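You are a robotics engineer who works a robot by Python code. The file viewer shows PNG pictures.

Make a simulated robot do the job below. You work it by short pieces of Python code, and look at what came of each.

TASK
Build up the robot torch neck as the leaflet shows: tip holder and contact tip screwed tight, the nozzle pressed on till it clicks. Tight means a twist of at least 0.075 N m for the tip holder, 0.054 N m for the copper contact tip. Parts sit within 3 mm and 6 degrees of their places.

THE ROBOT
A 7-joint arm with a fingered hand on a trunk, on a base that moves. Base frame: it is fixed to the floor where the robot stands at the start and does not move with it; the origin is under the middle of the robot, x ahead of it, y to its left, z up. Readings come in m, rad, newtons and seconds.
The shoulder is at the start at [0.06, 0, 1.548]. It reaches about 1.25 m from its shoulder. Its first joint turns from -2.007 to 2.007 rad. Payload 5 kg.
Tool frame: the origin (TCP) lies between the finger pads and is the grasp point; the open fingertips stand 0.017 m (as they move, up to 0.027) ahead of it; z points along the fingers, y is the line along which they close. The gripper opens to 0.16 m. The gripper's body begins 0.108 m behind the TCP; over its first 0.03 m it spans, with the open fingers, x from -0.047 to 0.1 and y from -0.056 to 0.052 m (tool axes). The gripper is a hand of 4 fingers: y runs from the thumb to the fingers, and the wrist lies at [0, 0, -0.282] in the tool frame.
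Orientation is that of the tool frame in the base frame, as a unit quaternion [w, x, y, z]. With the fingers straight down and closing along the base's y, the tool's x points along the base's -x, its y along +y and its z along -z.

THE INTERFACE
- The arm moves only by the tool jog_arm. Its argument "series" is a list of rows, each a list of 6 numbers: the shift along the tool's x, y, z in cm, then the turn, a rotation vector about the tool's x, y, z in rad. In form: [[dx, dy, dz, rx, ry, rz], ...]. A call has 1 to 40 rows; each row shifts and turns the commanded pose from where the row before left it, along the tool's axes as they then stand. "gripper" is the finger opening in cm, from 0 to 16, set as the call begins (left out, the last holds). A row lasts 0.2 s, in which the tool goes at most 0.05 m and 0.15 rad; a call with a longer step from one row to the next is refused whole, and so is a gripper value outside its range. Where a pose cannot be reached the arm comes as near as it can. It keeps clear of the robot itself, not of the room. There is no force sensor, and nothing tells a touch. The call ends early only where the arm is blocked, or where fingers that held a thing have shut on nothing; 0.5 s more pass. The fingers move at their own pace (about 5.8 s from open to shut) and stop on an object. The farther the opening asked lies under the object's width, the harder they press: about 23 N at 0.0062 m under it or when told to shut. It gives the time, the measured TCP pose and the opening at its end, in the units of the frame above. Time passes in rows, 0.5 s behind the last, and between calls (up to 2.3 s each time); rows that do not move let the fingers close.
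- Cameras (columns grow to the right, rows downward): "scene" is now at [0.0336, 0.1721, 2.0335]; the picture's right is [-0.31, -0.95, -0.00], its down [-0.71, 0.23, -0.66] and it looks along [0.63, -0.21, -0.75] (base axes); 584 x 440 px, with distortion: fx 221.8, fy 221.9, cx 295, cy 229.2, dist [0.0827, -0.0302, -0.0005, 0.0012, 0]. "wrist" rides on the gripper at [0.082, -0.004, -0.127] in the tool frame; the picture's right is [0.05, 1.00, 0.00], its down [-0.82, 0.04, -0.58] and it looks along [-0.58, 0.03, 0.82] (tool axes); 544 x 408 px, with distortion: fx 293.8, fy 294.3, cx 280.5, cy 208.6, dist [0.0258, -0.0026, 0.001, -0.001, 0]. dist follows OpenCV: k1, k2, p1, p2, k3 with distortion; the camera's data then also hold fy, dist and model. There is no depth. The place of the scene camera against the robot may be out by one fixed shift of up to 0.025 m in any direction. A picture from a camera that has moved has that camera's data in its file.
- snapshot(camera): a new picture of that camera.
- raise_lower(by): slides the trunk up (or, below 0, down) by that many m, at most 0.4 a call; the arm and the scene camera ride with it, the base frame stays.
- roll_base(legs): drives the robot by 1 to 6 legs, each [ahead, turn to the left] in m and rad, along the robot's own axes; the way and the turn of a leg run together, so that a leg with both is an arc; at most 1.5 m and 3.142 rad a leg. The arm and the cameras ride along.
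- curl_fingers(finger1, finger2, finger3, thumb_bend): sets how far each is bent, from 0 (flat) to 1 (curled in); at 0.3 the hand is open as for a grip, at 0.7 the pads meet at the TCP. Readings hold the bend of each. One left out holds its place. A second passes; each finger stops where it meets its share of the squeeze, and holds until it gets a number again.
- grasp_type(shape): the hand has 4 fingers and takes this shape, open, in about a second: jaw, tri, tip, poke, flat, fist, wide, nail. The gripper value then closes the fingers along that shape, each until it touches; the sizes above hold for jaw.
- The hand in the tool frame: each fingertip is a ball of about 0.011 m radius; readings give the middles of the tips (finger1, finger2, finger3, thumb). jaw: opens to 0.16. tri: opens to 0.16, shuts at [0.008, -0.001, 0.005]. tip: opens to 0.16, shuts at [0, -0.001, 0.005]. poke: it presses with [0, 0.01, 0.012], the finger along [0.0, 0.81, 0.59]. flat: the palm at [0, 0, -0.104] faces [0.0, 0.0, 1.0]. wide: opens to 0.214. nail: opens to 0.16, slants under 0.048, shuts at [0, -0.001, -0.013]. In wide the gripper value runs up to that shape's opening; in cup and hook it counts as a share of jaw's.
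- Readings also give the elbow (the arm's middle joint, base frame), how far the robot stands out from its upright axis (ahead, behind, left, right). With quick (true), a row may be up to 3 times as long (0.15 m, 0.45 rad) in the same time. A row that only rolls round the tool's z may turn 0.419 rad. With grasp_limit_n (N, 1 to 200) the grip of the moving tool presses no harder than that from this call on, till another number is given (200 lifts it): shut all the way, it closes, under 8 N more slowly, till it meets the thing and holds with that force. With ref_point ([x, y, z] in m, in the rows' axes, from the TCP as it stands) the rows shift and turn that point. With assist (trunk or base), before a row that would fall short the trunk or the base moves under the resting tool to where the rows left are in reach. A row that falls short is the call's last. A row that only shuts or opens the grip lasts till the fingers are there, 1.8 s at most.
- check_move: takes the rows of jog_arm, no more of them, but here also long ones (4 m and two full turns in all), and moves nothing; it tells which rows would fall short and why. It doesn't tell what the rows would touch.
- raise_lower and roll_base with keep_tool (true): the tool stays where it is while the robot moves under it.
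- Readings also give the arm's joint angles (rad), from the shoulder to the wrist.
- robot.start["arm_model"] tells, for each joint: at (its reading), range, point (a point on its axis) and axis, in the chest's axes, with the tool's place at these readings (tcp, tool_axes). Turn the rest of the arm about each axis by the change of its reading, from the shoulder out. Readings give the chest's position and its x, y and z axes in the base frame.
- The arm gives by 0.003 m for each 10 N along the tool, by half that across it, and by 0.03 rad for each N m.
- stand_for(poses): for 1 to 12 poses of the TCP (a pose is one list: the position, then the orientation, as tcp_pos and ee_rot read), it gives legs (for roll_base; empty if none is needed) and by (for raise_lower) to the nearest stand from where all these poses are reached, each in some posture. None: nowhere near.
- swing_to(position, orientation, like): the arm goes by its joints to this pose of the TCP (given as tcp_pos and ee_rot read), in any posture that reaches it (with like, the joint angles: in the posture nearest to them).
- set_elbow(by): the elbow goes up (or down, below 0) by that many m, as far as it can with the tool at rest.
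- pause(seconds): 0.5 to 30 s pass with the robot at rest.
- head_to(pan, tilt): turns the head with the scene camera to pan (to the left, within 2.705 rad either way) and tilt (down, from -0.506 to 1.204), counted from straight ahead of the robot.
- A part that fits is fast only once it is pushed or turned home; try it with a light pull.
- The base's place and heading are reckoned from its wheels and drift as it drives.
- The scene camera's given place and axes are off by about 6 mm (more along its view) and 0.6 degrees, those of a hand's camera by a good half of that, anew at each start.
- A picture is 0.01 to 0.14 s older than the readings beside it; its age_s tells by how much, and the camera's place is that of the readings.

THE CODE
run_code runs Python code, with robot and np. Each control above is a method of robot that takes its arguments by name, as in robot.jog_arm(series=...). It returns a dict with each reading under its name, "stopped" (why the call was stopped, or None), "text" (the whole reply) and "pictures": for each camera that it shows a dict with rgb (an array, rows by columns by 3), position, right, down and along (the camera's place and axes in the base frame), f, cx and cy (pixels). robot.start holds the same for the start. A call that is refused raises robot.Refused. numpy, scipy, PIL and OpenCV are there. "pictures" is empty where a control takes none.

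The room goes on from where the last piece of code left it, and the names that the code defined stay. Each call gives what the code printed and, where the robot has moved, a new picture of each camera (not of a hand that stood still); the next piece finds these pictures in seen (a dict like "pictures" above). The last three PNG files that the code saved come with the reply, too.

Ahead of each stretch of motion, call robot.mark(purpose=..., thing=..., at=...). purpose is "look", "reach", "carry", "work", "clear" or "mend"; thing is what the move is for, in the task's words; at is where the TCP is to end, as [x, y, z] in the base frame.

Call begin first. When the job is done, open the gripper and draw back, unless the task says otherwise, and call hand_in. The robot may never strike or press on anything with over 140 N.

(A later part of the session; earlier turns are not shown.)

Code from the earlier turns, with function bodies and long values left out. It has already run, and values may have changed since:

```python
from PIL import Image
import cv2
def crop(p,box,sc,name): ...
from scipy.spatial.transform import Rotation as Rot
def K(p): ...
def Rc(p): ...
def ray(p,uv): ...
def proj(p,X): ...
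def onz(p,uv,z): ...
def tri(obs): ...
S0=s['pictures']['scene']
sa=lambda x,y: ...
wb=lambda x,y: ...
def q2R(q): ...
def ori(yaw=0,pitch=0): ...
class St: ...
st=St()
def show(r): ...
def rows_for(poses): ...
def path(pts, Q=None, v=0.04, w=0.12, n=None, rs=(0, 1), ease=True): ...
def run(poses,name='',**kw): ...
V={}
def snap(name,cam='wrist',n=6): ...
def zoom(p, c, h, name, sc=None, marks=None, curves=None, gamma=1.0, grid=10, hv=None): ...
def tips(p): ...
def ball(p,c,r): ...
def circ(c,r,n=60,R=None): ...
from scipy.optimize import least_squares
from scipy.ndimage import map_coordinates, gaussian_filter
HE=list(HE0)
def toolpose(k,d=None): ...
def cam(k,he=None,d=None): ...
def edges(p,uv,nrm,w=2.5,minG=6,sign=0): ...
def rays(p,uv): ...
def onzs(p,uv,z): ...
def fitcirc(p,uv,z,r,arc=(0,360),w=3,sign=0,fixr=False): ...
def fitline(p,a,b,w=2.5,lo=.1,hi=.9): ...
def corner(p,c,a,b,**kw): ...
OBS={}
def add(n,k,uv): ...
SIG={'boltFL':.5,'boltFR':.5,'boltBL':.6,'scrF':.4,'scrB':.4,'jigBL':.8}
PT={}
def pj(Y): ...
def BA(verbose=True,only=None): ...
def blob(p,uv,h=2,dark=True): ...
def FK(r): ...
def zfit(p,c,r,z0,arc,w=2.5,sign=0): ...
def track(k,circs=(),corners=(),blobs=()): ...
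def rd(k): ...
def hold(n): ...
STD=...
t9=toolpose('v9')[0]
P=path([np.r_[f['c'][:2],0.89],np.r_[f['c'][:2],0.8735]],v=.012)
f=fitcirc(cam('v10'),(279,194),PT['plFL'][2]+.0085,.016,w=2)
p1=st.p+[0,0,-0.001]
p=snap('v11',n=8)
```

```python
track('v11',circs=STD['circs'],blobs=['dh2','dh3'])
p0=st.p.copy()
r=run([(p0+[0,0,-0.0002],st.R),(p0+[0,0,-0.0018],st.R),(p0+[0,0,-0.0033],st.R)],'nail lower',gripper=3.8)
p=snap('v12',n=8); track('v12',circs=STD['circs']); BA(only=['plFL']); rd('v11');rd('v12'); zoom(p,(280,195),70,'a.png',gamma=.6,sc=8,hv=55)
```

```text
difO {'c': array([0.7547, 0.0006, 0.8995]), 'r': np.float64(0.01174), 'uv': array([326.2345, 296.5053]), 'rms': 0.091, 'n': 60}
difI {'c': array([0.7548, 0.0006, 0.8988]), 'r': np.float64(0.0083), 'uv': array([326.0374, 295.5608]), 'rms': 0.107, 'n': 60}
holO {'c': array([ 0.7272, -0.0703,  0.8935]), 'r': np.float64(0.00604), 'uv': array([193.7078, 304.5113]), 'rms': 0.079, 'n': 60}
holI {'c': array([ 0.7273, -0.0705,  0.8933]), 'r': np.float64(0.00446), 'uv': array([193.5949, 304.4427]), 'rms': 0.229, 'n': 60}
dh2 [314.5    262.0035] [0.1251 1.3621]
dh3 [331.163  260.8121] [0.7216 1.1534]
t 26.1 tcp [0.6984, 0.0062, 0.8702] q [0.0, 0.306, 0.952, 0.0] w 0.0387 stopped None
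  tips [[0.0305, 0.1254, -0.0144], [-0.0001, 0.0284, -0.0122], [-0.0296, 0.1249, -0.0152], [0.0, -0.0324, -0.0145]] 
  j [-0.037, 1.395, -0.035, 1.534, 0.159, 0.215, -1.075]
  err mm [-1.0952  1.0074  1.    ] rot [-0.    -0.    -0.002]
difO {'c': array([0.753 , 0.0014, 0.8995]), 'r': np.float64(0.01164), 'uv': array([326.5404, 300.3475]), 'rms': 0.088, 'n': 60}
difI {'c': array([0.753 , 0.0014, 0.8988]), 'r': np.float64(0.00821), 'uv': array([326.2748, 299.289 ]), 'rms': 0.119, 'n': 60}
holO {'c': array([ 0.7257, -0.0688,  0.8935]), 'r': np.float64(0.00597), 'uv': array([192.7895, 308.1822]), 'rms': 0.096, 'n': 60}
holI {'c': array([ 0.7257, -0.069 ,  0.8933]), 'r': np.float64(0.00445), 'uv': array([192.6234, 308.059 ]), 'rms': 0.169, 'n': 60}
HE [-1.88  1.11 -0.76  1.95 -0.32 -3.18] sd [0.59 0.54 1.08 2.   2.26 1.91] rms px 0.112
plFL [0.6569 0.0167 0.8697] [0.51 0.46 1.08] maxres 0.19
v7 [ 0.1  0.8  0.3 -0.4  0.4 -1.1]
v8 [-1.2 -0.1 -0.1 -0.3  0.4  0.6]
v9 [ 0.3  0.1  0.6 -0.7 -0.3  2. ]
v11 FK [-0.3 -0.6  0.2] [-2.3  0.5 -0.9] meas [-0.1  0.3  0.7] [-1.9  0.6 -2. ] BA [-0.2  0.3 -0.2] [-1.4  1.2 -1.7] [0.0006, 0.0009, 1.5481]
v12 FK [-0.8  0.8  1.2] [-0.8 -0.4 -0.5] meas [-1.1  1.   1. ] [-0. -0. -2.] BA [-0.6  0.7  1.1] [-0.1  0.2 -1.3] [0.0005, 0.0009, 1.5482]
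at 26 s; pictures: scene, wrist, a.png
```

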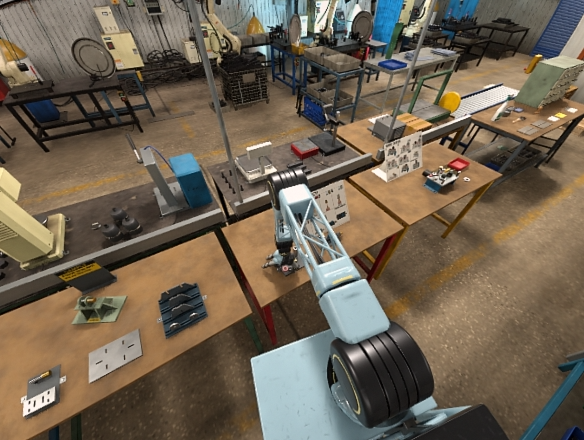

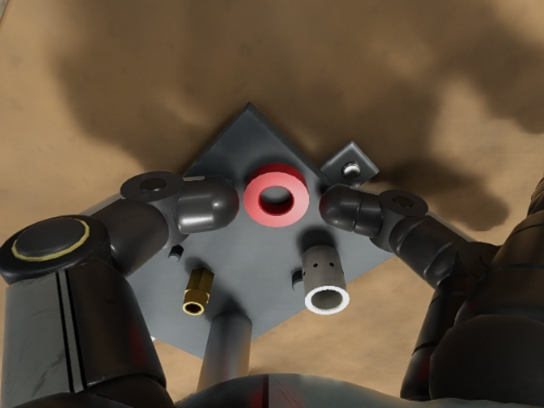

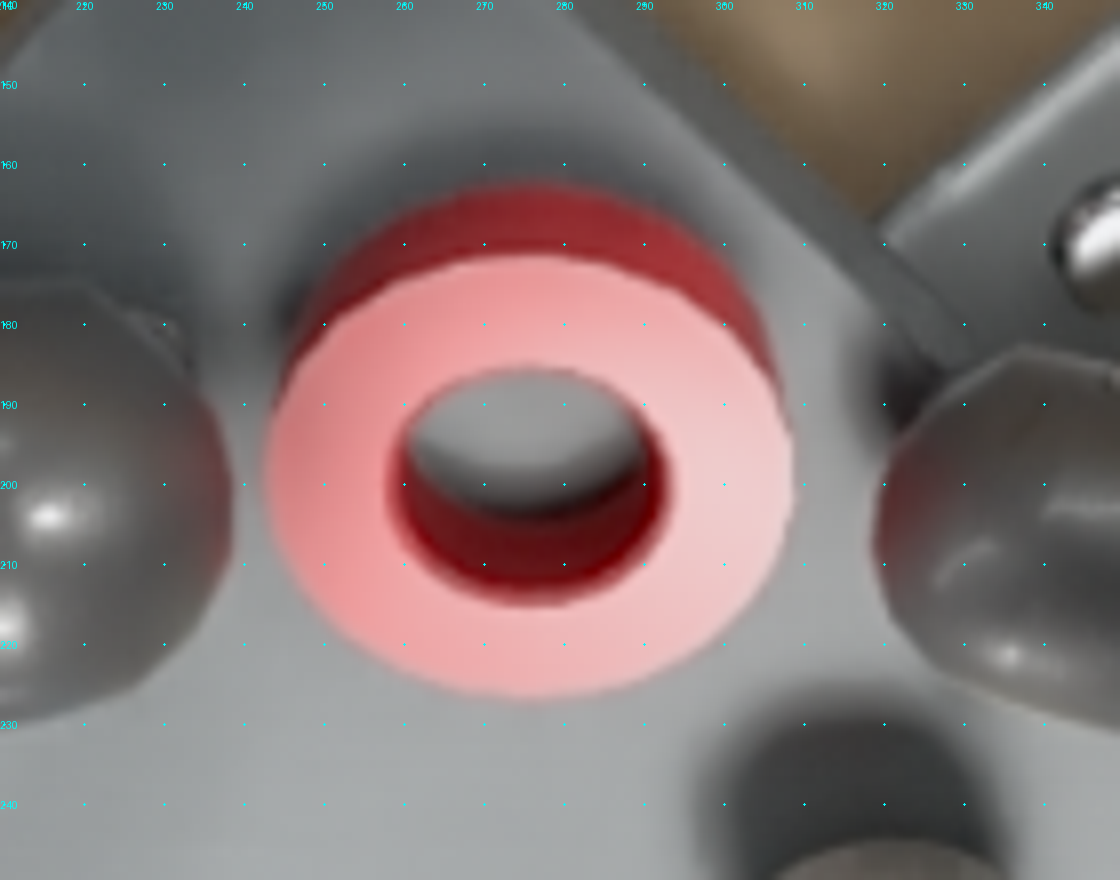

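```python
r=run(hold(1),'nail close',gripper=0,grasp_limit_n=5)
p=snap('v13',n=8); track('v13',circs=STD['circs']); BA(only=['plFL']); rd('v13'); zoom(p,(280,195),70,'a.png',gamma=.6,sc=8,hv=55)
```

```text
t 27.4 tcp [0.698, 0.0065, 0.8697] q [0.0, 0.306, 0.952, -0.001] w 0.028 stopped None
  tips [[0.0296, 0.1146, -0.007], [0.001, 0.0231, -0.0127], [-0.0302, 0.1155, -0.0073], [0.0001, -0.0269, -0.0152]] 
  j [-0.038, 1.395, -0.037, 1.532, 0.159, 0.216, -1.073]
  err mm [-1.4952  1.3074  0.5   ] rot [-0.0019  0.0006 -0.002 ]
difO {'c': array([0.7533, 0.0013, 0.8995]), 'r': np.float64(0.01163), 'uv': array([326.3004, 302.2731]), 'rms': 0.09, 'n': 60}
difI {'c': array([0.7533, 0.0013, 0.8989]), 'r': np.float64(0.00821), 'uv': array([326.0877, 301.2659]), 'rms': 0.118, 'n': 60}
holO {'c': array([ 0.726 , -0.069 ,  0.8936]), 'r': np.float64(0.00598), 'uv': array([192.2579, 309.8696]), 'rms': 0.115, 'n': 60}
holI {'c': array([ 0.7258, -0.0691,  0.8935]), 'r': np.float64(0.00437), 'uv': array([192.0745, 309.6332]), 'rms': 0.229, 'n': 60}
HE [-1.93  1.21 -0.76  1.92 -0.05 -3.16] sd [0.58 0.54 1.09 1.99 2.25 1.91] rms px 0.111
plFL [0.6569 0.0168 0.8697] [0.51 0.46 1.08] maxres 0.19
v7 [ 0.   0.8  0.3 -0.4  0.4 -1.2]
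v8 [-1.3 -0.1 -0.1 -0.3  0.4  0.5]
v9 [ 0.2  0.1  0.6 -0.8 -0.3  1.8]
v13 FK [ 0.5 -0.   1.5] [-2.6 -1.5 -1.7] meas [-1.5  1.3  0.5] [-1.9  0.6 -2. ] BA [-1.   1.1  0.3] [-1.6  1.  -1.2] [0.0004, 0.0009, 1.5481]
at 27 s; pictures: scene, wrist, a.png
```

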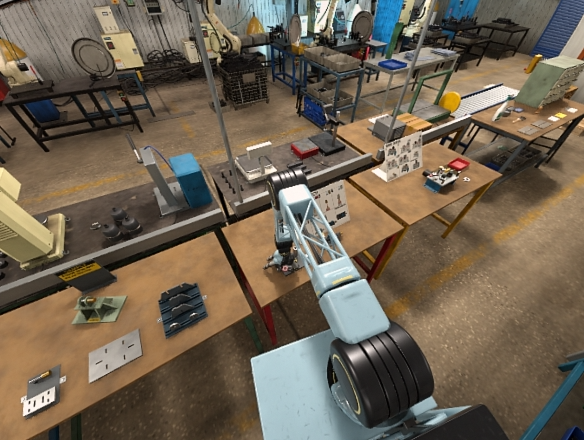

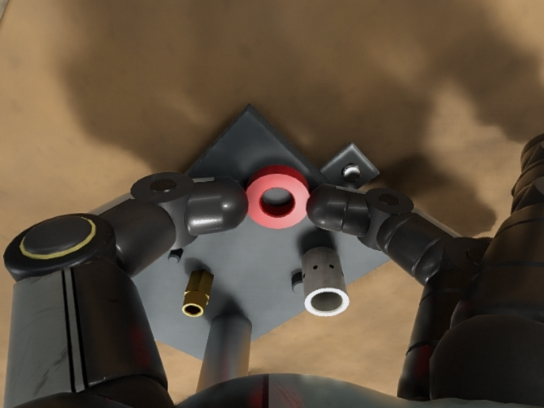

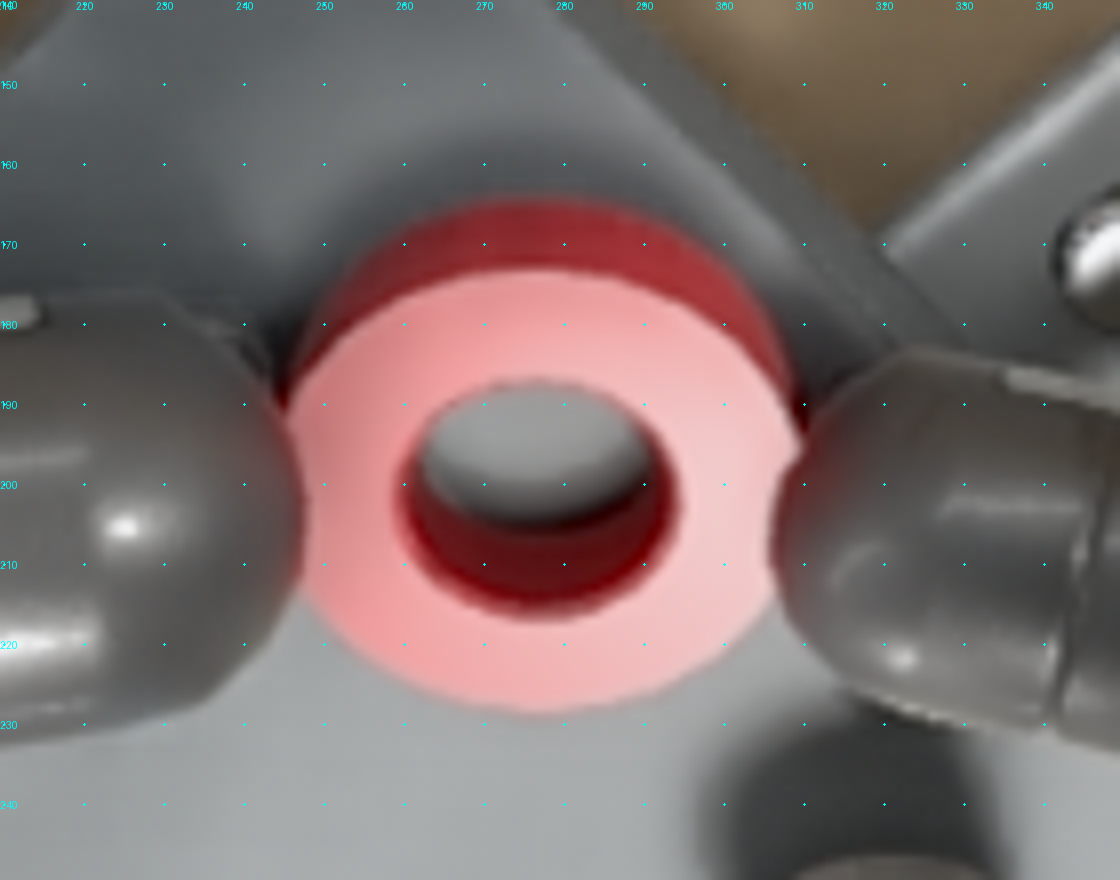

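```python
robot.mark(purpose='carry',thing='red insulating ring',at=[0.802,-0.268,0.963])
P=path([st.p+[0,0,0.02]],v=.007)
r=run(P,'ring lift')
p=snap('v14',n=8); zoom(p,(280,195),70,'a.png',gamma=.6,sc=8,hv=55)
```

```text
t 28.7 tcp [0.6986, 0.0054, 0.8882] q [0.0, 0.306, 0.952, 0.0] w 0.0266 stopped None
  tips [[0.0303, 0.1009, 0.0016], [-0.0002, 0.0234, -0.0119], [-0.0299, 0.1009, 0.0015], [0.0002, -0.0269, -0.0142]] 
  j [-0.035, 1.358, -0.035, 1.567, 0.155, 0.218, -1.073]
  err mm [-0.8952  0.2074 -1.    ] rot [-0.    -0.    -0.002]
at 29 s; pictures: scene, wrist, a.png
```

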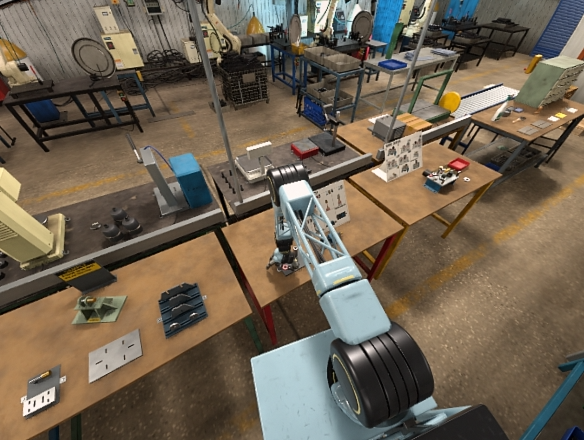

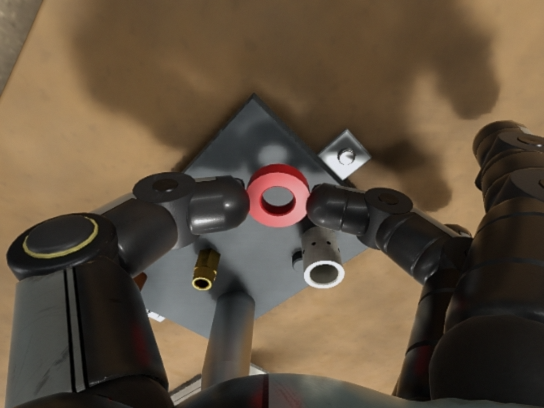

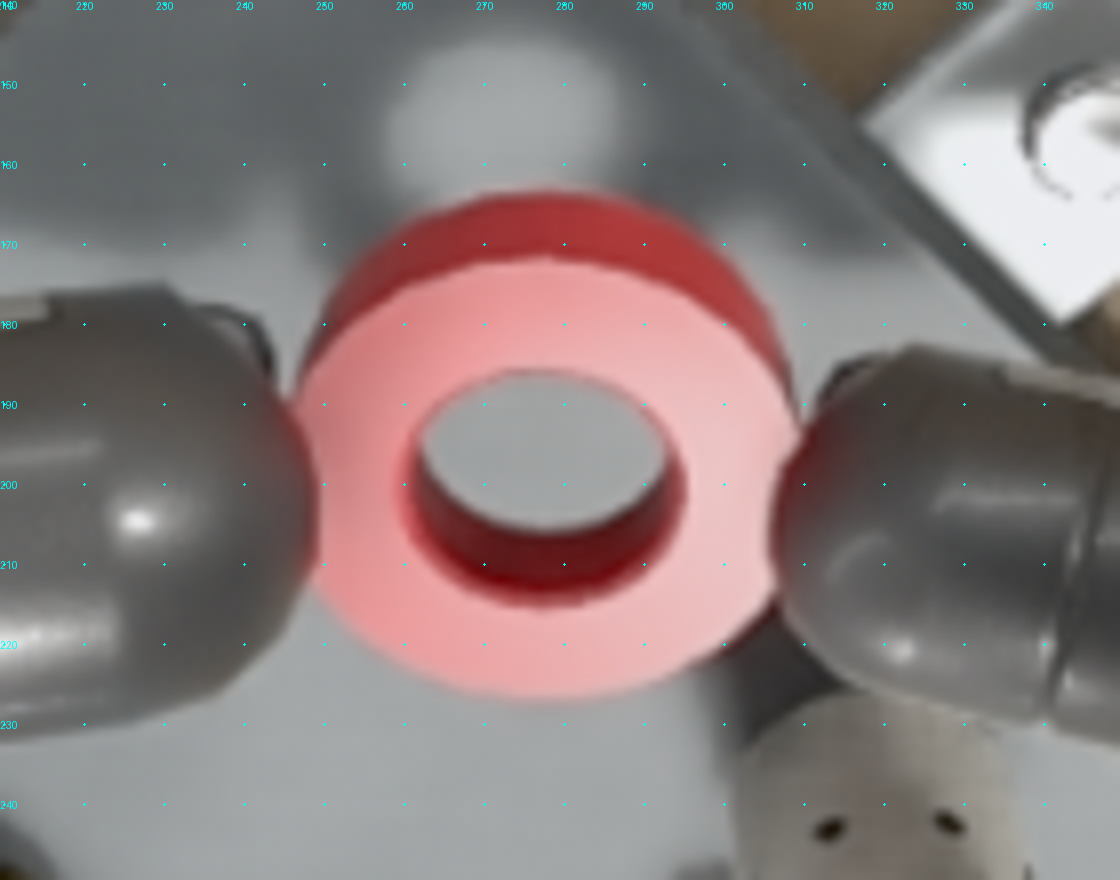

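```python
p1_,p0_=cam('v1'),cam('v0')
BL=onz(p1_,(415.5,140.5),.860);BR=onz(p1_,(131.5,171),.860);print(BL,BR,onz(p0_,(403.5,309),.860),onz(p0_,(220.5,326),.860))
sc_=lambda x,y:(270+x/10-.5,175+y/10-.5)
off=(BL-onz(S0,sc_(310,688),.860)+BR-onz(S0,sc_(803,455),.860))/2; print(off)
e=(BR-BL)/np.linalg.norm(BR-BL); nh=np.array([-e[1],e[0],0]); print(nh)
for B,uv in [(BL,sc_(185,265)),(BR,sc_(735,48))]:
    o,d=ray(S0,uv); o=o+off; T=o+d*((B-o)@e)/(d@e); print(T,(T-B)@nh)
for pp,uv in [(p0_,(219.8,380)),(p1_,(137,265))]:
    o,d=ray(pp,uv); T=o+d*((BR-o)@e)/(d@e); print('R',T,(T-BR)@nh)
for pp,uv in [(p1_,(434,280))]:
    o,d=ray(pp,uv); T=o+d*((BL-o)@e)/(d@e); print('L',T,(T-BL)@nh)
print('neck dist',(BL-PT['stud'])@nh)
# top edge: plane from v1 crossed with scene rays
d1=ray(p1_,(165,379))[1];d2=ray(p1_,(398,378.5))[1];n_=np.cross(d1,d2)
for uv in [sc_(185,265),sc_(735,48)]:
    o,d=ray(S0,uv);o=o+off;T=o+d*((p1_['position']-o)@n_)/(d@n_);print('top',T,(T-BL)@nh)
```

```text
[ 0.8547 -0.143   0.86  ] [ 0.9443 -0.5554  0.86  ] [ 0.8553 -0.1446  0.86  ] [ 0.9447 -0.5569  0.86  ]
[-0.0265  0.0007  0.    ]
[0.9772 0.2121 0.    ]
[ 1.0063 -0.1101  1.1148] 0.15503200466765168
[ 1.0902 -0.5237  1.1216] 0.1493390509917433
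R [ 0.9943 -0.5446  0.9567] 0.05116949519452206
R [ 1.0258 -0.5377  0.9801] 0.08346417461364743
L [ 0.9401 -0.1245  1.0226] 0.08738164920981492
neck dist 0.07836191826049685
top [ 0.9969 -0.1075  1.1234] 0.1464979370168234
top [ 1.0858 -0.5209  1.1254] 0.14558888949442744
at 29 s; pictures: none, as the robot has not moved
```

```python
P=path([[0.70,0.0,1.03],[0.79,-0.24,1.075],[0.802,-0.268,1.058]],ori(-0.5,0),v=.035)
print(len(P),robot.check_move(series=rows_for(P))['text'])
r=run(P,'ring carry')
p=snap('v15',n=10); zoom(p,(280,165),70,'a.png',gamma=.7,sc=8)
```

```text
15 every row is in reach
fingertips at the last pose, as now bent (base frame): [[0.823, -0.165, 1.055], [0.812, -0.248, 1.069], [0.876, -0.194, 1.055], [0.788, -0.292, 1.071]]
t 32.1 tcp [0.8016, -0.2699, 1.0577] q [-0.001, 0.251, 0.968, 0.001] w 0.0266 stopped None
  tips [[0.0303, 0.1009, 0.0016], [-0.0002, 0.0234, -0.0119], [-0.0299, 0.1009, 0.0015], [0.0002, -0.0269, -0.0142]] 
  j [0.339, 1.204, -0.017, 1.306, 0.033, 0.634, -1.435]
  err mm [-0.4 -1.9 -0.3] rot [ 0.0024  0.0014 -0.0074]
at 32 s; pictures: scene, wrist, a.png
```

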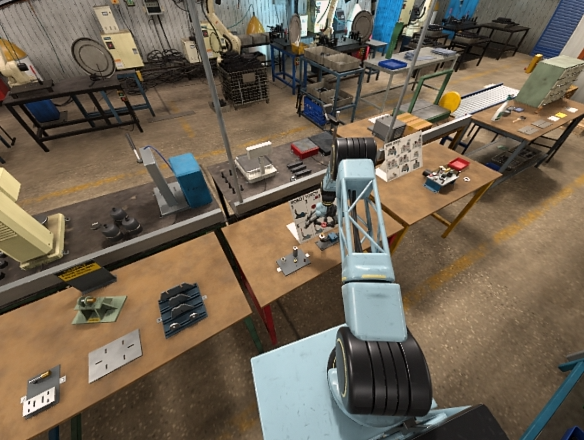

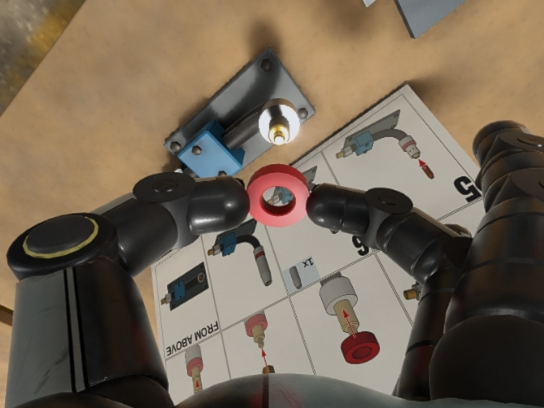

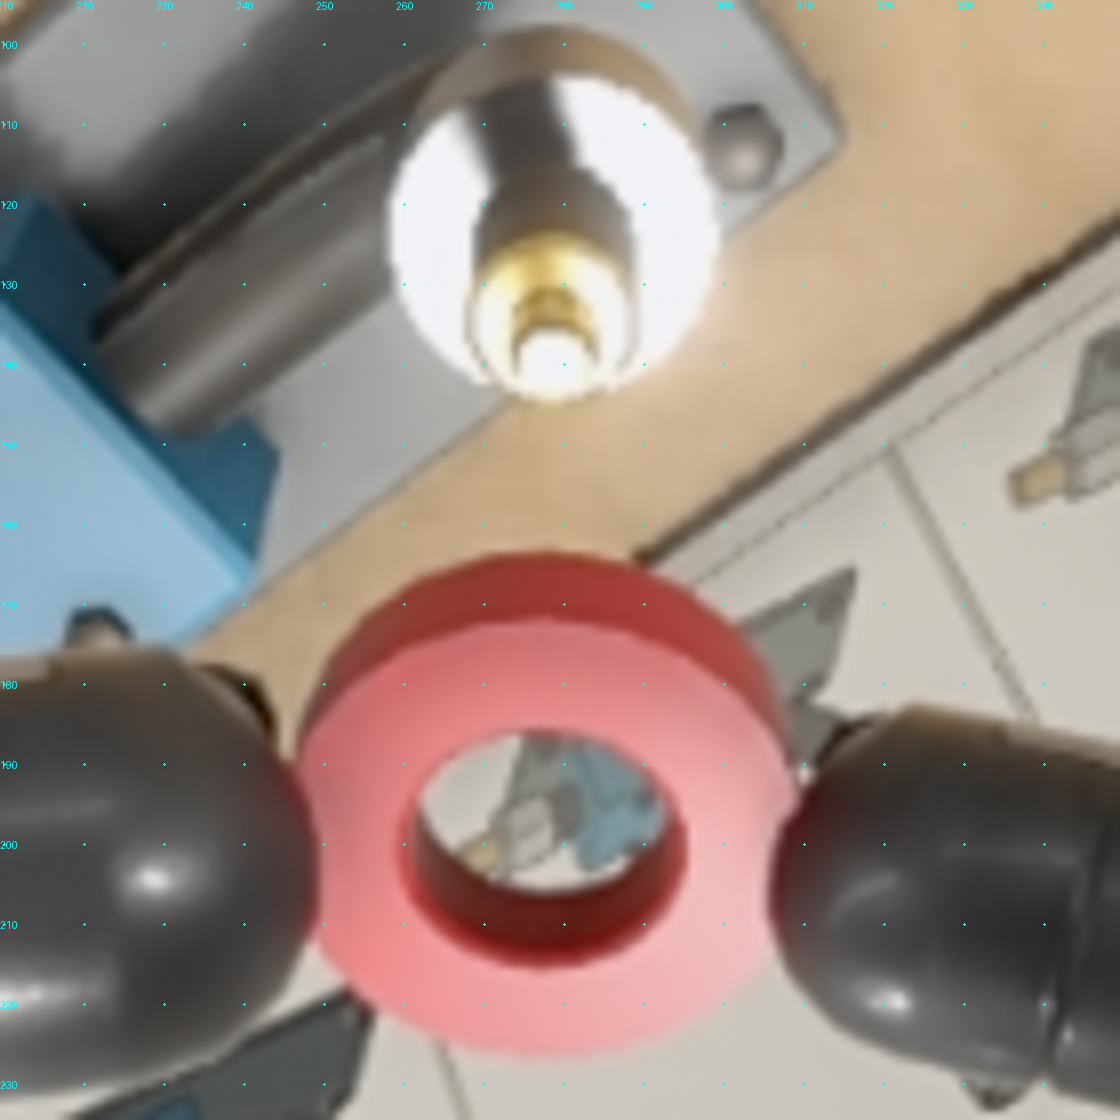

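```python
p=cam('v15')
f=fitcirc(p,(278.7,124),PT['collar'][2],.016,w=2,sign=-1);print(f); add('collar','v15',f['uv'])
f=fitcirc(p,(278.5,140),PT['stud'][2],.0034,w=1.5,sign=-1);print(f); add('stud','v15',f['uv'])
f=fitcirc(cam('v1'),(341.4,182.2),PT['stud'][2],.0032,w=1.5,sign=0);print(f)
add('boltBL','v15',(302.4,113.8))
track('v15',corners=[('plBR','plFR',.15,'plBL',.15)])
# leaflet features
up=nh*0.146+np.array([0,0,.264]);up/=np.linalg.norm(up); nL=np.cross(e,up); eL=e.copy()
def onL(p,uv):
    d=rays(p,uv); return p['position']+d*((BL+[0,0,.002]-p['position'])@nL/(d@nL))[:,None]
g=V['v1']['f32'].mean(2).astype(np.float32); m=np.zeros(g.shape,np.uint8); cv2.fillPoly(m,[np.array([(150,185),(405,158),(420,280),(395,372),(175,372)])],1); m[130:195,315:360]=0
FE=cv2.goodFeaturesToTrack(g,45,.03,14,mask=m)[:,0]; FX=onL(cam('v1'),FE)
def patch(p,X,h,step=.0007,blur=0):
    a=np.arange(-h,h+1)*step; G=X+a[None,:,None]*eL+a[:,None,None]*up; uv=proj(p,G.reshape(-1,3))
    if uv.min()<2 or uv[:,0].max()>541 or uv[:,1].max()>405 or (X-p['position'])@p['along']<.05: return None
    o=map_coordinates(p['f32'].mean(2),[uv[:,1],uv[:,0]],order=1).reshape(2*h+1,-1).astype(np.float32)
    return gaussian_filter(o,blur) if blur else o
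def leaf(k,sr=9):
    a,b=cam('v1'),cam(k);c=0
    for i,X in enumerate(FX):
        A=patch(a,X,16);B=patch(b,X,16+sr,blur=.7)
        if A is None or B is None: continue
        M=cv2.matchTemplate(B,A,cv2.TM_CCOEFF_NORMED); y,x=np.unravel_index(M.argmax(),M.shape)
        if M.max()<.93 or min(x,y)==0 or max(x,y)==2*sr: continue
        w=M[y-1:y+2,x-1:x+2].astype(float); gr=np.array([w[1,2]-w[1,0],w[2,1]-w[0,1]])/2; hx=(w[2,2]+w[0,0]-w[0,2]-w[2,0])/4
        o=-np.linalg.solve([[w[1,2]+w[1,0]-2*w[1,1],hx],[hx,w[2,1]+w[0,1]-2*w[1,1]]],gr)
        if np.abs(o).max()>1: continue
        add('_%d'%i,'v1',proj(a,X)[0]); add('_%d'%i,k,proj(b,X+.0007*((x+o[0]-sr)*eL+(y+o[1]-sr)*up))[0]); SIG['_%d'%i]=.3; c+=1
    print('leaf',k,c)
BA(False);FX=onL(cam('v1'),FE);leaf('v15');leaf('v0');leaf('v7');leaf('v8')
BA(only=['stud','collar','plFL','plBR','boltBL']); rd('v15')
def toolcam(k):
    p=dict(V[k]); p['position']=HE[0]; p['right'],p['down'],p['along']=HE[1].as_matrix().T; return p
def fitpose(p,c,arcs,w=2,it=4,prior=None,R=None):
    # arcs: (radius, height along the axis, arc deg, sign); pose = centre + 2 tilts, in the frame of p
    x=np.r_[np.array(c)*1e3,0,0]
    for i in range(it):
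        Rr=Rot.from_rotvec([x[3]/1e3,x[4]/1e3,0]); E=[]
        for r_,h,arc,sg in arcs:
            t=np.radians(np.arange(arc[0],arc[1],5)); U=Rr.apply(np.c_[np.cos(t),np.sin(t),0*t]);T=Rr.apply(np.c_[-np.sin(t),np.cos(t),0*t]); C=x[:3]/1e3+Rr.apply([0,0,h])
            a=proj(p,C+r_*U); tg=proj(p,C+r_*U+1e-5*T)-a; n=np.c_[tg[:,1],-tg[:,0]]; n/=np.linalg.norm(n,axis=1)[:,None]; n*=np.sign(((a-proj(p,C))*n).sum(1))[:,None]
            E.append(rays(p,edges(p,a,n,w if i<2 else 1.25,sign=sg)[0]))
        def res(x):
            ax=Rot.from_rotvec([x[3]/1e3,x[4]/1e3,0]).apply([0,0,1]);o=[]
            for (r_,h,_,_),d in zip(arcs,E):
                C=x[:3]/1e3+ax*h; X=p['position']+d*((C-p['position'])@ax/(d@ax))[:,None]; o.append(1e3*(np.linalg.norm(X-C,axis=1)-r_))
            if prior: o.append(prior(x))
            return np.concatenate(o)
        f=least_squares(res,x,loss='soft_l1',f_scale=.1); x=f.x
    return x,round(float(f.fun.std()),3)
for k in ['v12','v13','v14','v15']:
    print(k,fitpose(toolcam(k),[0,-.0015,-.008],[(.01603,0,(-60,60),0),(.01603,0,(120,240),0),(.016,.0083,(-60,60),0)]))
```

```text
{'c': array([ 0.8014, -0.2698,  0.9591]), 'r': np.float64(0.01612), 'uv': array([278.7568, 124.9137]), 'rms': 0.216, 'n': 54}
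{'c': array([ 0.8018, -0.2698,  0.9897]), 'r': np.float64(0.00322), 'uv': array([278.7133, 140.3624]), 'rms': 0.303, 'n': 57}
{'c': array([ 0.8021, -0.2682,  0.9897]), 'r': np.float64(0.00291), 'uv': array([341.5149, 182.5483]), 'rms': 0.109, 'n': 60}
Traceback (most recent call last):
  File "code13", line 7, in track
    c=PT[n]; uv=proj(p,[c,c+(PT[a]-c)*fa,c+(PT[b]-c)*fb]); u=corner(p,*uv,w=2.5); print(n,u,u-uv[0]); add(n,k,u)
                                                             ~~~~~~^^^^^^^^^^^^^
  File "code8", line 47, in corner
    d=np.cross(fitline(p,c,a,**kw),fitline(p,c,b,**kw)); d*=np.sign(d@p['along']); return proj(p,p['position']+d)[0]
               ~~~~~~~^^^^^^^^^^^^
  File "code8", line 42, in fitline
    e,_=edges(p,uv,np.tile(n,(40,1)),w,minG=3); d=rays(p,e); d/=np.linalg.norm(d,axis=1)[:,None]; W=np.ones(len(d))
                                                  ~~~~^^^^^
  File "code8", line 25, in rays
    n=cv2.undistortPoints(np.array(uv,float).reshape(-1,1,2),K(p),np.array(p['dist'],float))[:,0]
      ~~~~~~~~~~~~~~~~~~~^^^^^^^^^^^^^^^^^^^^^^^^^^^^^^^^^^^^^^^^^^^^^^^^^^^^^^^^^^^^^^^^^^^
cv2.error: OpenCV(4.12.0) /io/opencv/modules/calib3d/src/undistort.dispatch.cpp:347: error: (-215:Assertion failed) CV_IS_MAT(_src) && CV_IS_MAT(_dst) && (_src->rows == 1 || _src->cols == 1) && (_dst->rows == 1 || _dst->cols == 1) && _src->cols + _src->rows - 1 == _dst->rows + _dst->cols - 1 && (CV_MAT_TYPE(_src->type) == CV_32FC2 || CV_MAT_TYPE(_src->type) == CV_64FC2) && (CV_MAT_TYPE(_dst->type) == CV_32FC2 || CV_MAT_TYPE(_dst->type) == CV_64FC2) in function 'cvUndistortPointsInternal'
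at 32 s; pictures: none, as the robot has not moved
```

```python
PT['plBR']=PT['plBL']+PT['plFR']-PT['plFL']; print(proj(cam('v15'),PT['plBR']))
u=corner(cam('v15'),(413,38),(396,3),(462,5),w=2);print(u);add('plBR','v15',u)
add('stud','v1',(341.5,182.5))
up=nh*0.146+np.array([0,0,.264]);up/=np.linalg.norm(up); eL=(BR-BL)/np.linalg.norm(BR-BL); nL=np.cross(eL,up)
def onL(p,uv):
    d=rays(p,uv); return p['position']+d*((BL+[0,0,.002]-p['position'])@nL/(d@nL))[:,None]
g=V['v1']['f32'].mean(2).astype(np.float32); m=np.zeros(g.shape,np.uint8); cv2.fillPoly(m,[np.array([(150,185),(405,158),(420,280),(395,372),(175,372)])],1); m[130:195,315:360]=0
FE=cv2.goodFeaturesToTrack(g,45,.03,14,mask=m)[:,0]; FX=onL(cam('v1'),FE)
def patch(p,X,h,step=.0007,blur=0):
    a=np.arange(-h,h+1)*step; G=X+a[None,:,None]*eL+a[:,None,None]*up; uv=pj((G.reshape(-1,3)-p['position'])@Rc(p))
    if uv.min()<2 or uv[:,0].max()>541 or uv[:,1].max()>405 or (X-p['position'])@p['along']<.05: return None
    o=map_coordinates(p['f32'].mean(2),[uv[:,1],uv[:,0]],order=1).reshape(2*h+1,-1).astype(np.float32)
    return gaussian_filter(o,blur) if blur else o
def leaf(k,sr=9):
    a,b=cam('v1'),cam(k);c=0; FX=onL(a,FE)
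    for i,X in enumerate(FX):
        A=patch(a,X,16);B=patch(b,X,16+sr,blur=.7)
        if A is None or B is None: continue
        M=cv2.matchTemplate(B,A,cv2.TM_CCOEFF_NORMED); y,x=np.unravel_index(M.argmax(),M.shape)
        if M.max()<.93 or min(x,y)==0 or max(x,y)==2*sr: continue
        w=M[y-1:y+2,x-1:x+2].astype(float); gr=np.array([w[1,2]-w[1,0],w[2,1]-w[0,1]])/2; hx=(w[2,2]+w[0,0]-w[0,2]-w[2,0])/4
        o=-np.linalg.solve([[w[1,2]+w[1,0]-2*w[1,1],hx],[hx,w[2,1]+w[0,1]-2*w[1,1]]],gr)
        if np.abs(o).max()>1: continue
        add('_%d'%i,'v1',proj(a,X)[0]); add('_%d'%i,k,proj(b,X+.0007*((x+o[0]-sr)*eL+(y+o[1]-sr)*up))[0]); SIG['_%d'%i]=.3; c+=1
    print('leaf',k,c)
BA(False);leaf('v15');leaf('v0');leaf('v7');leaf('v8')
BA(only=['stud','collar','plFL','plBR','boltBL']); rd('v15')
def toolcam(k):
    p=dict(V[k]); p['position']=HE[0]; p['right'],p['down'],p['along']=HE[1].as_matrix().T; return p
def fitpose(p,c,arcs,w=2,it=4,prior=None,R=None):
    x=np.r_[np.array(c)*1e3,0,0]
    for i in range(it):
        Rr=Rot.from_rotvec([x[3]/1e3,x[4]/1e3,0]); E=[]
        for r_,h,arc,sg in arcs:
            t=np.radians(np.arange(arc[0],arc[1],5)); U=Rr.apply(np.c_[np.cos(t),np.sin(t),0*t]);T=Rr.apply(np.c_[-np.sin(t),np.cos(t),0*t]); C=x[:3]/1e3+Rr.apply([0,0,h])
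            a=proj(p,C+r_*U); tg=proj(p,C+r_*U+1e-5*T)-a; n=np.c_[tg[:,1],-tg[:,0]]; n/=np.linalg.norm(n,axis=1)[:,None]; n*=np.sign(((a-proj(p,C))*n).sum(1))[:,None]
            E.append(rays(p,edges(p,a,n,w if i<2 else 1.25,sign=sg)[0]))
        def res(x):
            ax=Rot.from_rotvec([x[3]/1e3,x[4]/1e3,0]).apply([0,0,1]);o=[]
            for (r_,h,_,_),d in zip(arcs,E):
                C=x[:3]/1e3+ax*h; X=p['position']+d*((C-p['position'])@ax/(d@ax))[:,None]; o.append(1e3*(np.linalg.norm(X-C,axis=1)-r_))
            if prior: o.append(prior(x))
            return np.concatenate(o)
        f=least_squares(res,x,loss='soft_l1',f_scale=.1); x=f.x
    return x,round(float(f.fun.std()),3)
RA=[(.01603,0,(-60,60),0),(.01603,0,(120,240),0),(.016,.0083,(-60,60),0)]
for k in ['v12','v13','v14','v15']:
    print(k,fitpose(toolcam(k),[0,-.0015,-.008],RA))
```

```text
[[417.2409  38.3205]]
[415.9952  38.3168]
HE [-1.61  1.17 -1.22  1.14  0.22 -1.66] sd [0.55 0.53 1.02 1.8  1.83 1.58] rms px 0.114
leaf v15 18
leaf v0 11
leaf v7 0
leaf v8 0
HE [-1.61  1.2  -1.23  1.43  0.3  -1.74] sd [0.54 0.51 0.99 1.71 1.81 1.55] rms px 0.1
plFL [0.6566 0.0169 0.87  ] [0.47 0.43 1.  ] maxres 0.2
boltBL [ 0.8297 -0.255   0.8691] [0.86 0.79 1.31] maxres 0.2
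plBR [ 0.8124 -0.133   0.87  ] [0.64 0.67 1.01] maxres 0.23
stud [ 0.8014 -0.269   0.9902] [0.62 0.55 1.02] maxres 0.13
collar [ 0.8014 -0.269   0.9592] [0.62 0.55 1.05] maxres 0.07
v7 [ 0.1  0.9  0.3 -0.5  0.3 -1.2]
v8 [-1.2 -0.1 -0.  -0.4  0.4  0.5]
v9 [ 0.2  0.   0.6 -0.8 -0.3  1.8]
v15 FK [-1.5 -0.5  1. ] [ 4.   0.7 -7.7] meas [-0.4 -1.9 -0.3] [ 2.4  1.4 -7.4] BA [-0.4 -1.3 -0.5] [ 2.4 -0.1 -7.1] [0.0004, -0.0009, 1.5475]
v12 (array([  0.9442,  -1.0015, -10.0893,   0.8116,  18.6889]), 0.1)
v13 (array([  0.8191,  -0.4692, -11.3367,  -6.5474,  27.4068]), 0.1)
v14 (array([  0.5061,  -0.2264,  -9.7192, -16.2195,  20.3685]), 0.098)
v15 (array([  0.4457,  -0.2069,  -9.6342, -19.071 ,  21.6061]), 0.092)
at 32 s; pictures: none, as the robot has not moved
```

```python
X,e_=tri([(cam('v1'),(340.3,174.8)),(cam('v15'),(278.6,134))]);print(X,e_)
print(fitcirc(cam('v15'),(278.6,134),X[2],.0075,w=1.5,sign=-1),fitcirc(cam('v15'),(278.7,124.9),PT['collar'][2],.008,w=1.5,sign=1,arc=(90,270)))
off_t=np.array([-.0007,-.0002,0])
tgt=np.r_[PT['stud'][:2],0.987]-st.R.apply(off_t)
P=path([tgt+[0,0,.03],tgt],v=.02)
r=run(P,'ring over')
p=snap('v16',n=10); leaf('v16'); zoom(p,(280,185),55,'a.png',gamma=.8)
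```

```text
[ 0.8008 -0.269   0.9806] [array([ 0.2, -0.2]), array([-0.2,  0.3])]
{'c': array([ 0.8014, -0.2692,  0.9806]), 'r': np.float64(0.00703), 'uv': array([278.5487, 135.2261]), 'rms': 0.16, 'n': 56} {'c': array([ 0.8016, -0.2692,  0.9592]), 'r': np.float64(0.00802), 'uv': array([278.6976, 125.3341]), 'rms': 0.201, 'n': 46}
t 33.5 tcp [0.8011, -0.269, 0.9873] q [0.0, 0.247, 0.969, 0.001] w 0.0265 stopped None
  tips [[0.0302, 0.0995, 0.002], [-0.0002, 0.0234, -0.0119], [-0.0308, 0.1002, 0.0022], [0.0002, -0.0269, -0.0142]] 
  j [0.344, 1.325, -0.01, 1.225, 0.021, 0.593, -1.435]
  err mm [ 0.255  -0.5056  0.3   ] rot [ 0.0019 -0.0005  0.0008]
leaf v16 15
at 33 s; pictures: scene, wrist, a.png
```

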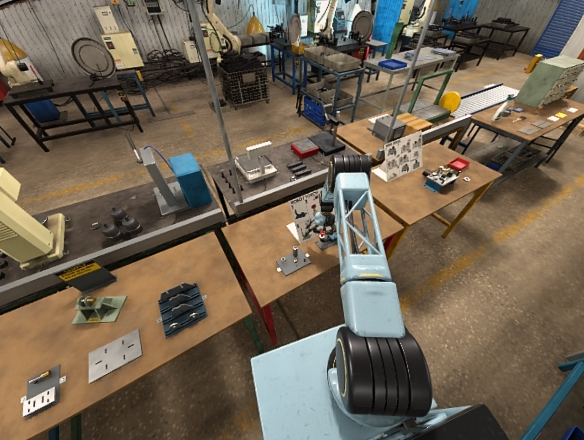

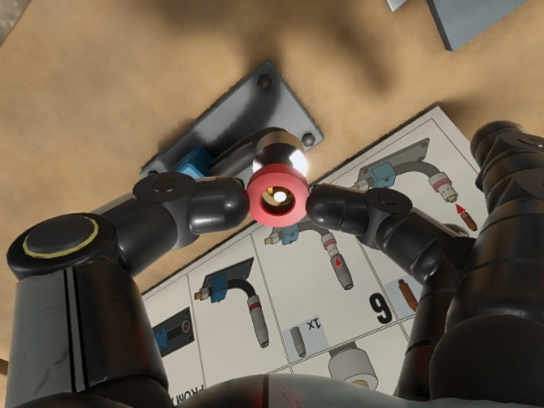

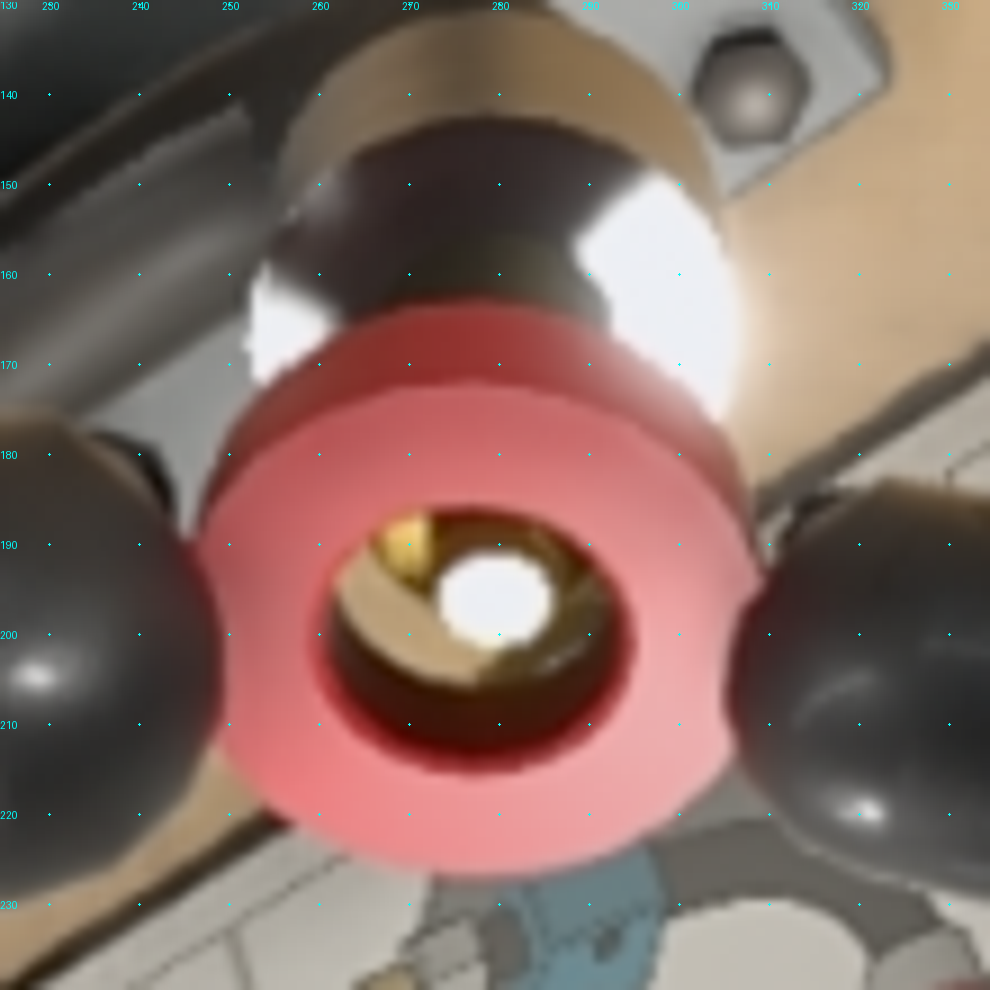

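```python
p=cam('v16')
f=fitcirc(p,(279.6,196.2),PT['stud'][2],.0032,w=1.5,sign=-1);print(f); add('stud','v16',f['uv'])
f=fitcirc(p,(279.3,167),PT['collar'][2],.016,w=2,arc=(151-100,151+100));print(f); add('collar','v16',f['uv'])
u=corner(p,(448,51),(430,3),(520,8),w=2.5);print(u,proj(p,PT['plBR']));add('plBR','v16',u)
BA(only=['stud','collar','plBR']); rd('v16')
def intool(k,X):
    t,R=toolpose(k); return R.inv().apply(np.array(X)-t)
print('stud in tool',intool('v16',PT['stud'])*1e3,intool('v16',PT['collar'])*1e3)
x,_=fitpose(toolcam('v16'),[0,-.0005,-.009],RA);print(x)
x12,_=fitpose(toolcam('v12'),[0,-.0015,-.009],RA); z12=intool('v12',[.699,.005,PT['plFL'][2]+.0084])[2]; print(x12,z12)
zt=x[2]/1e3+(z12-x12[2]/1e3); c=HE[0]+(x[:3]/1e3-HE[0])*(zt-HE[0][2])/(x[2]/1e3-HE[0][2]); print('ring',c*1e3)
```

```text
{'c': array([ 0.8023, -0.2687,  0.9902]), 'r': np.float64(0.00315), 'uv': array([279.5413, 196.3094]), 'rms': 0.079, 'n': 60}
{'c': array([ 0.8026, -0.2688,  0.9592]), 'r': np.float64(0.01627), 'uv': array([279.5801, 168.332 ]), 'rms': 0.179, 'n': 60}
[447.6291  55.2526] [[451.8741  50.963 ]]
HE [-1.57  0.97 -1.02  1.31  0.17 -2.86] sd [0.53 0.5  0.97 1.62 1.75 1.49] rms px 0.227
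plBR [ 0.8131 -0.1337  0.8696] [0.66 0.7  1.  ] maxres 3.22
stud [ 0.8017 -0.269   0.9898] [0.6  0.48 1.  ] maxres 0.16
collar [ 0.8017 -0.269   0.9589] [0.6  0.48 1.04] maxres 0.1
v7 [ 0.1  0.9  0.3 -0.4  0.3 -1. ]
v8 [-1.2 -0.1 -0.1 -0.3  0.4  0.4]
v9 [ 0.3  0.1  0.6 -0.9 -0.3  1.8]
v16 FK [-1.2 -0.6  0.9] [2.2 0.4 0.2] meas [ 0.3 -0.5  0.3] [ 1.9 -0.5  0.8] BA [-0.6 -0.6  0.6] [2.9 1.1 1.3] [0.0002, -0.0009, 1.5475]
stud in tool [-1.2315  0.8044 -2.2524] [-1.3135  0.7241 28.657 ]
[  0.4506  -0.503   -9.4212 -24.0461  21.5958]
[ 0.9716 -1.1348 -9.8938  0.6721 18.5842] -0.007701765239992266
ring [-1.013  -0.4562 -7.2292]
at 33 s; pictures: none, as the robot has not moved
```

```python
del OBS['plBR']['v16']
p0=st.p+st.R.apply([-.0002,.0011,0])
P=[(np.r_[p0[:2],z],st.R) for z in [.9855,.983,.980,.977,.973,.968,.964,.961,.9598]]
r=run(P,'ring seat')
p=snap('v17',n=8); leaf('v17'); zoom(p,(280,195),55,'a.png',gamma=.8)
```

```text
t 35.6 tcp [0.8012, -0.2689, 0.9597] q [0.0, 0.247, 0.969, 0.0] w 0.0273 stopped None
  tips [[0.0302, 0.0995, 0.002], [-0.0002, 0.0234, -0.0119], [-0.0308, 0.1002, 0.0022], [-0.0006, -0.0258, -0.0153]] 
  j [0.342, 1.374, -0.009, 1.183, 0.017, 0.585, -1.429]
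  err mm [-0.3479 -1.275  -0.1   ] rot [0.     0.     0.0008]
leaf v17 10
at 36 s; pictures: scene, wrist, a.png
```

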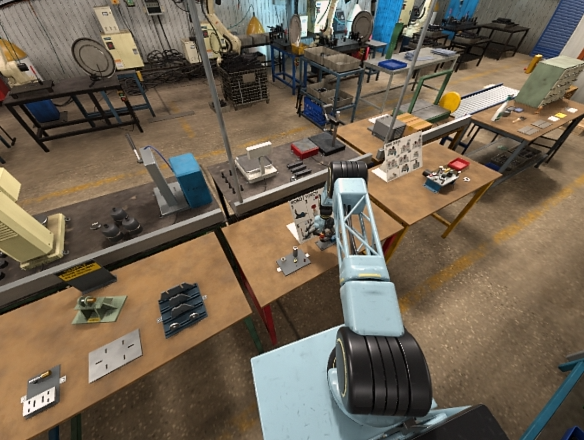

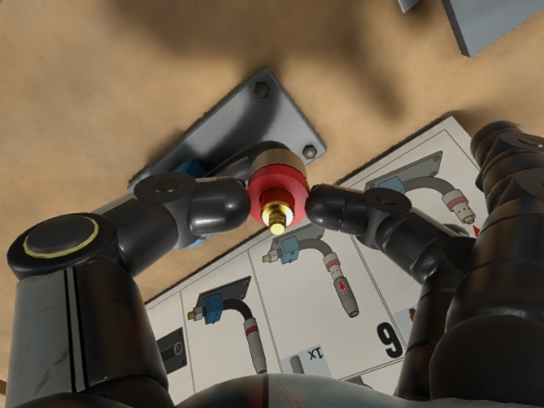

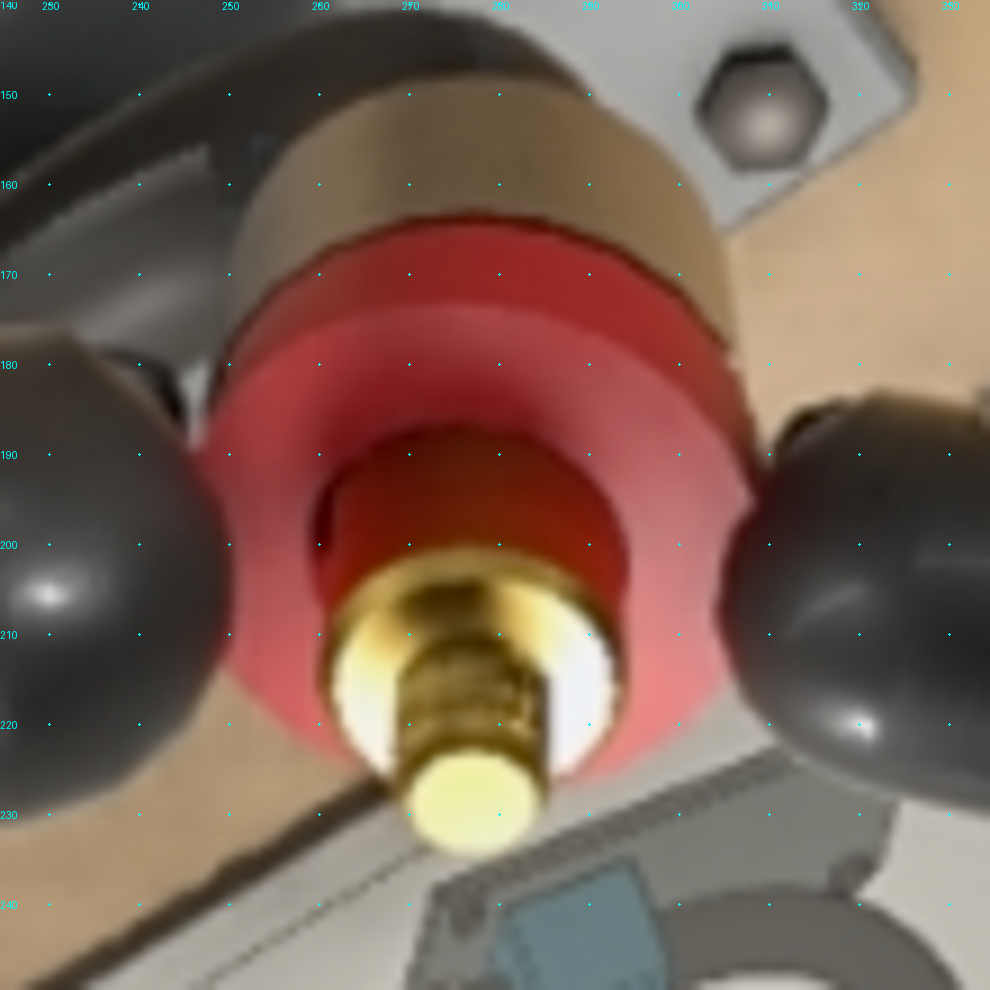

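```python
track('v17',[('stud',.0032,-1)])
robot.mark(purpose='clear',thing='red insulating ring',at=[0.795,-0.255,1.025])
p0=st.p.copy()
P=hold(1)+path([p0+[0,0,.05],[0.795,-0.255,1.025]],v=.025)
r=run(P,'ring release',gripper=4.3,grasp_limit_n=200)
p=snap('v18',n=8); leaf('v18'); zoom(p,(270,160),55,'a.png',gamma=.8)
a=zoom(V['v12'],(198,291),30,None,gamma=.7,sc=12);b=zoom(V['v2'],(190,117),20,None,gamma=.7,sc=18)
im=Image.new('RGB',(1440,720));im.paste(a,(0,0));im.paste(b,(720,0));im.save('b.png')
```

```text
stud {'c': array([ 0.801 , -0.269 ,  0.9898]), 'r': np.float64(0.00309), 'uv': array([277.1464, 228.9037]), 'rms': 0.163, 'n': 57}
t 38.1 tcp [0.7944, -0.2559, 1.0247] q [0.001, 0.247, 0.969, 0.001] w 0.0424 stopped None
  tips [[0.0297, 0.1246, -0.0145], [0.0004, 0.0317, -0.012], [-0.0297, 0.1228, -0.0135], [0.0002, -0.035, -0.0142]] 
  j [0.321, 1.244, -0.024, 1.314, 0.045, 0.581, -1.438]
  err mm [-0.6 -0.9 -0.3] rot [ 0.0014 -0.0024  0.0008]
leaf v18 19
at 38 s; pictures: scene, wrist, a.png, b.png
```

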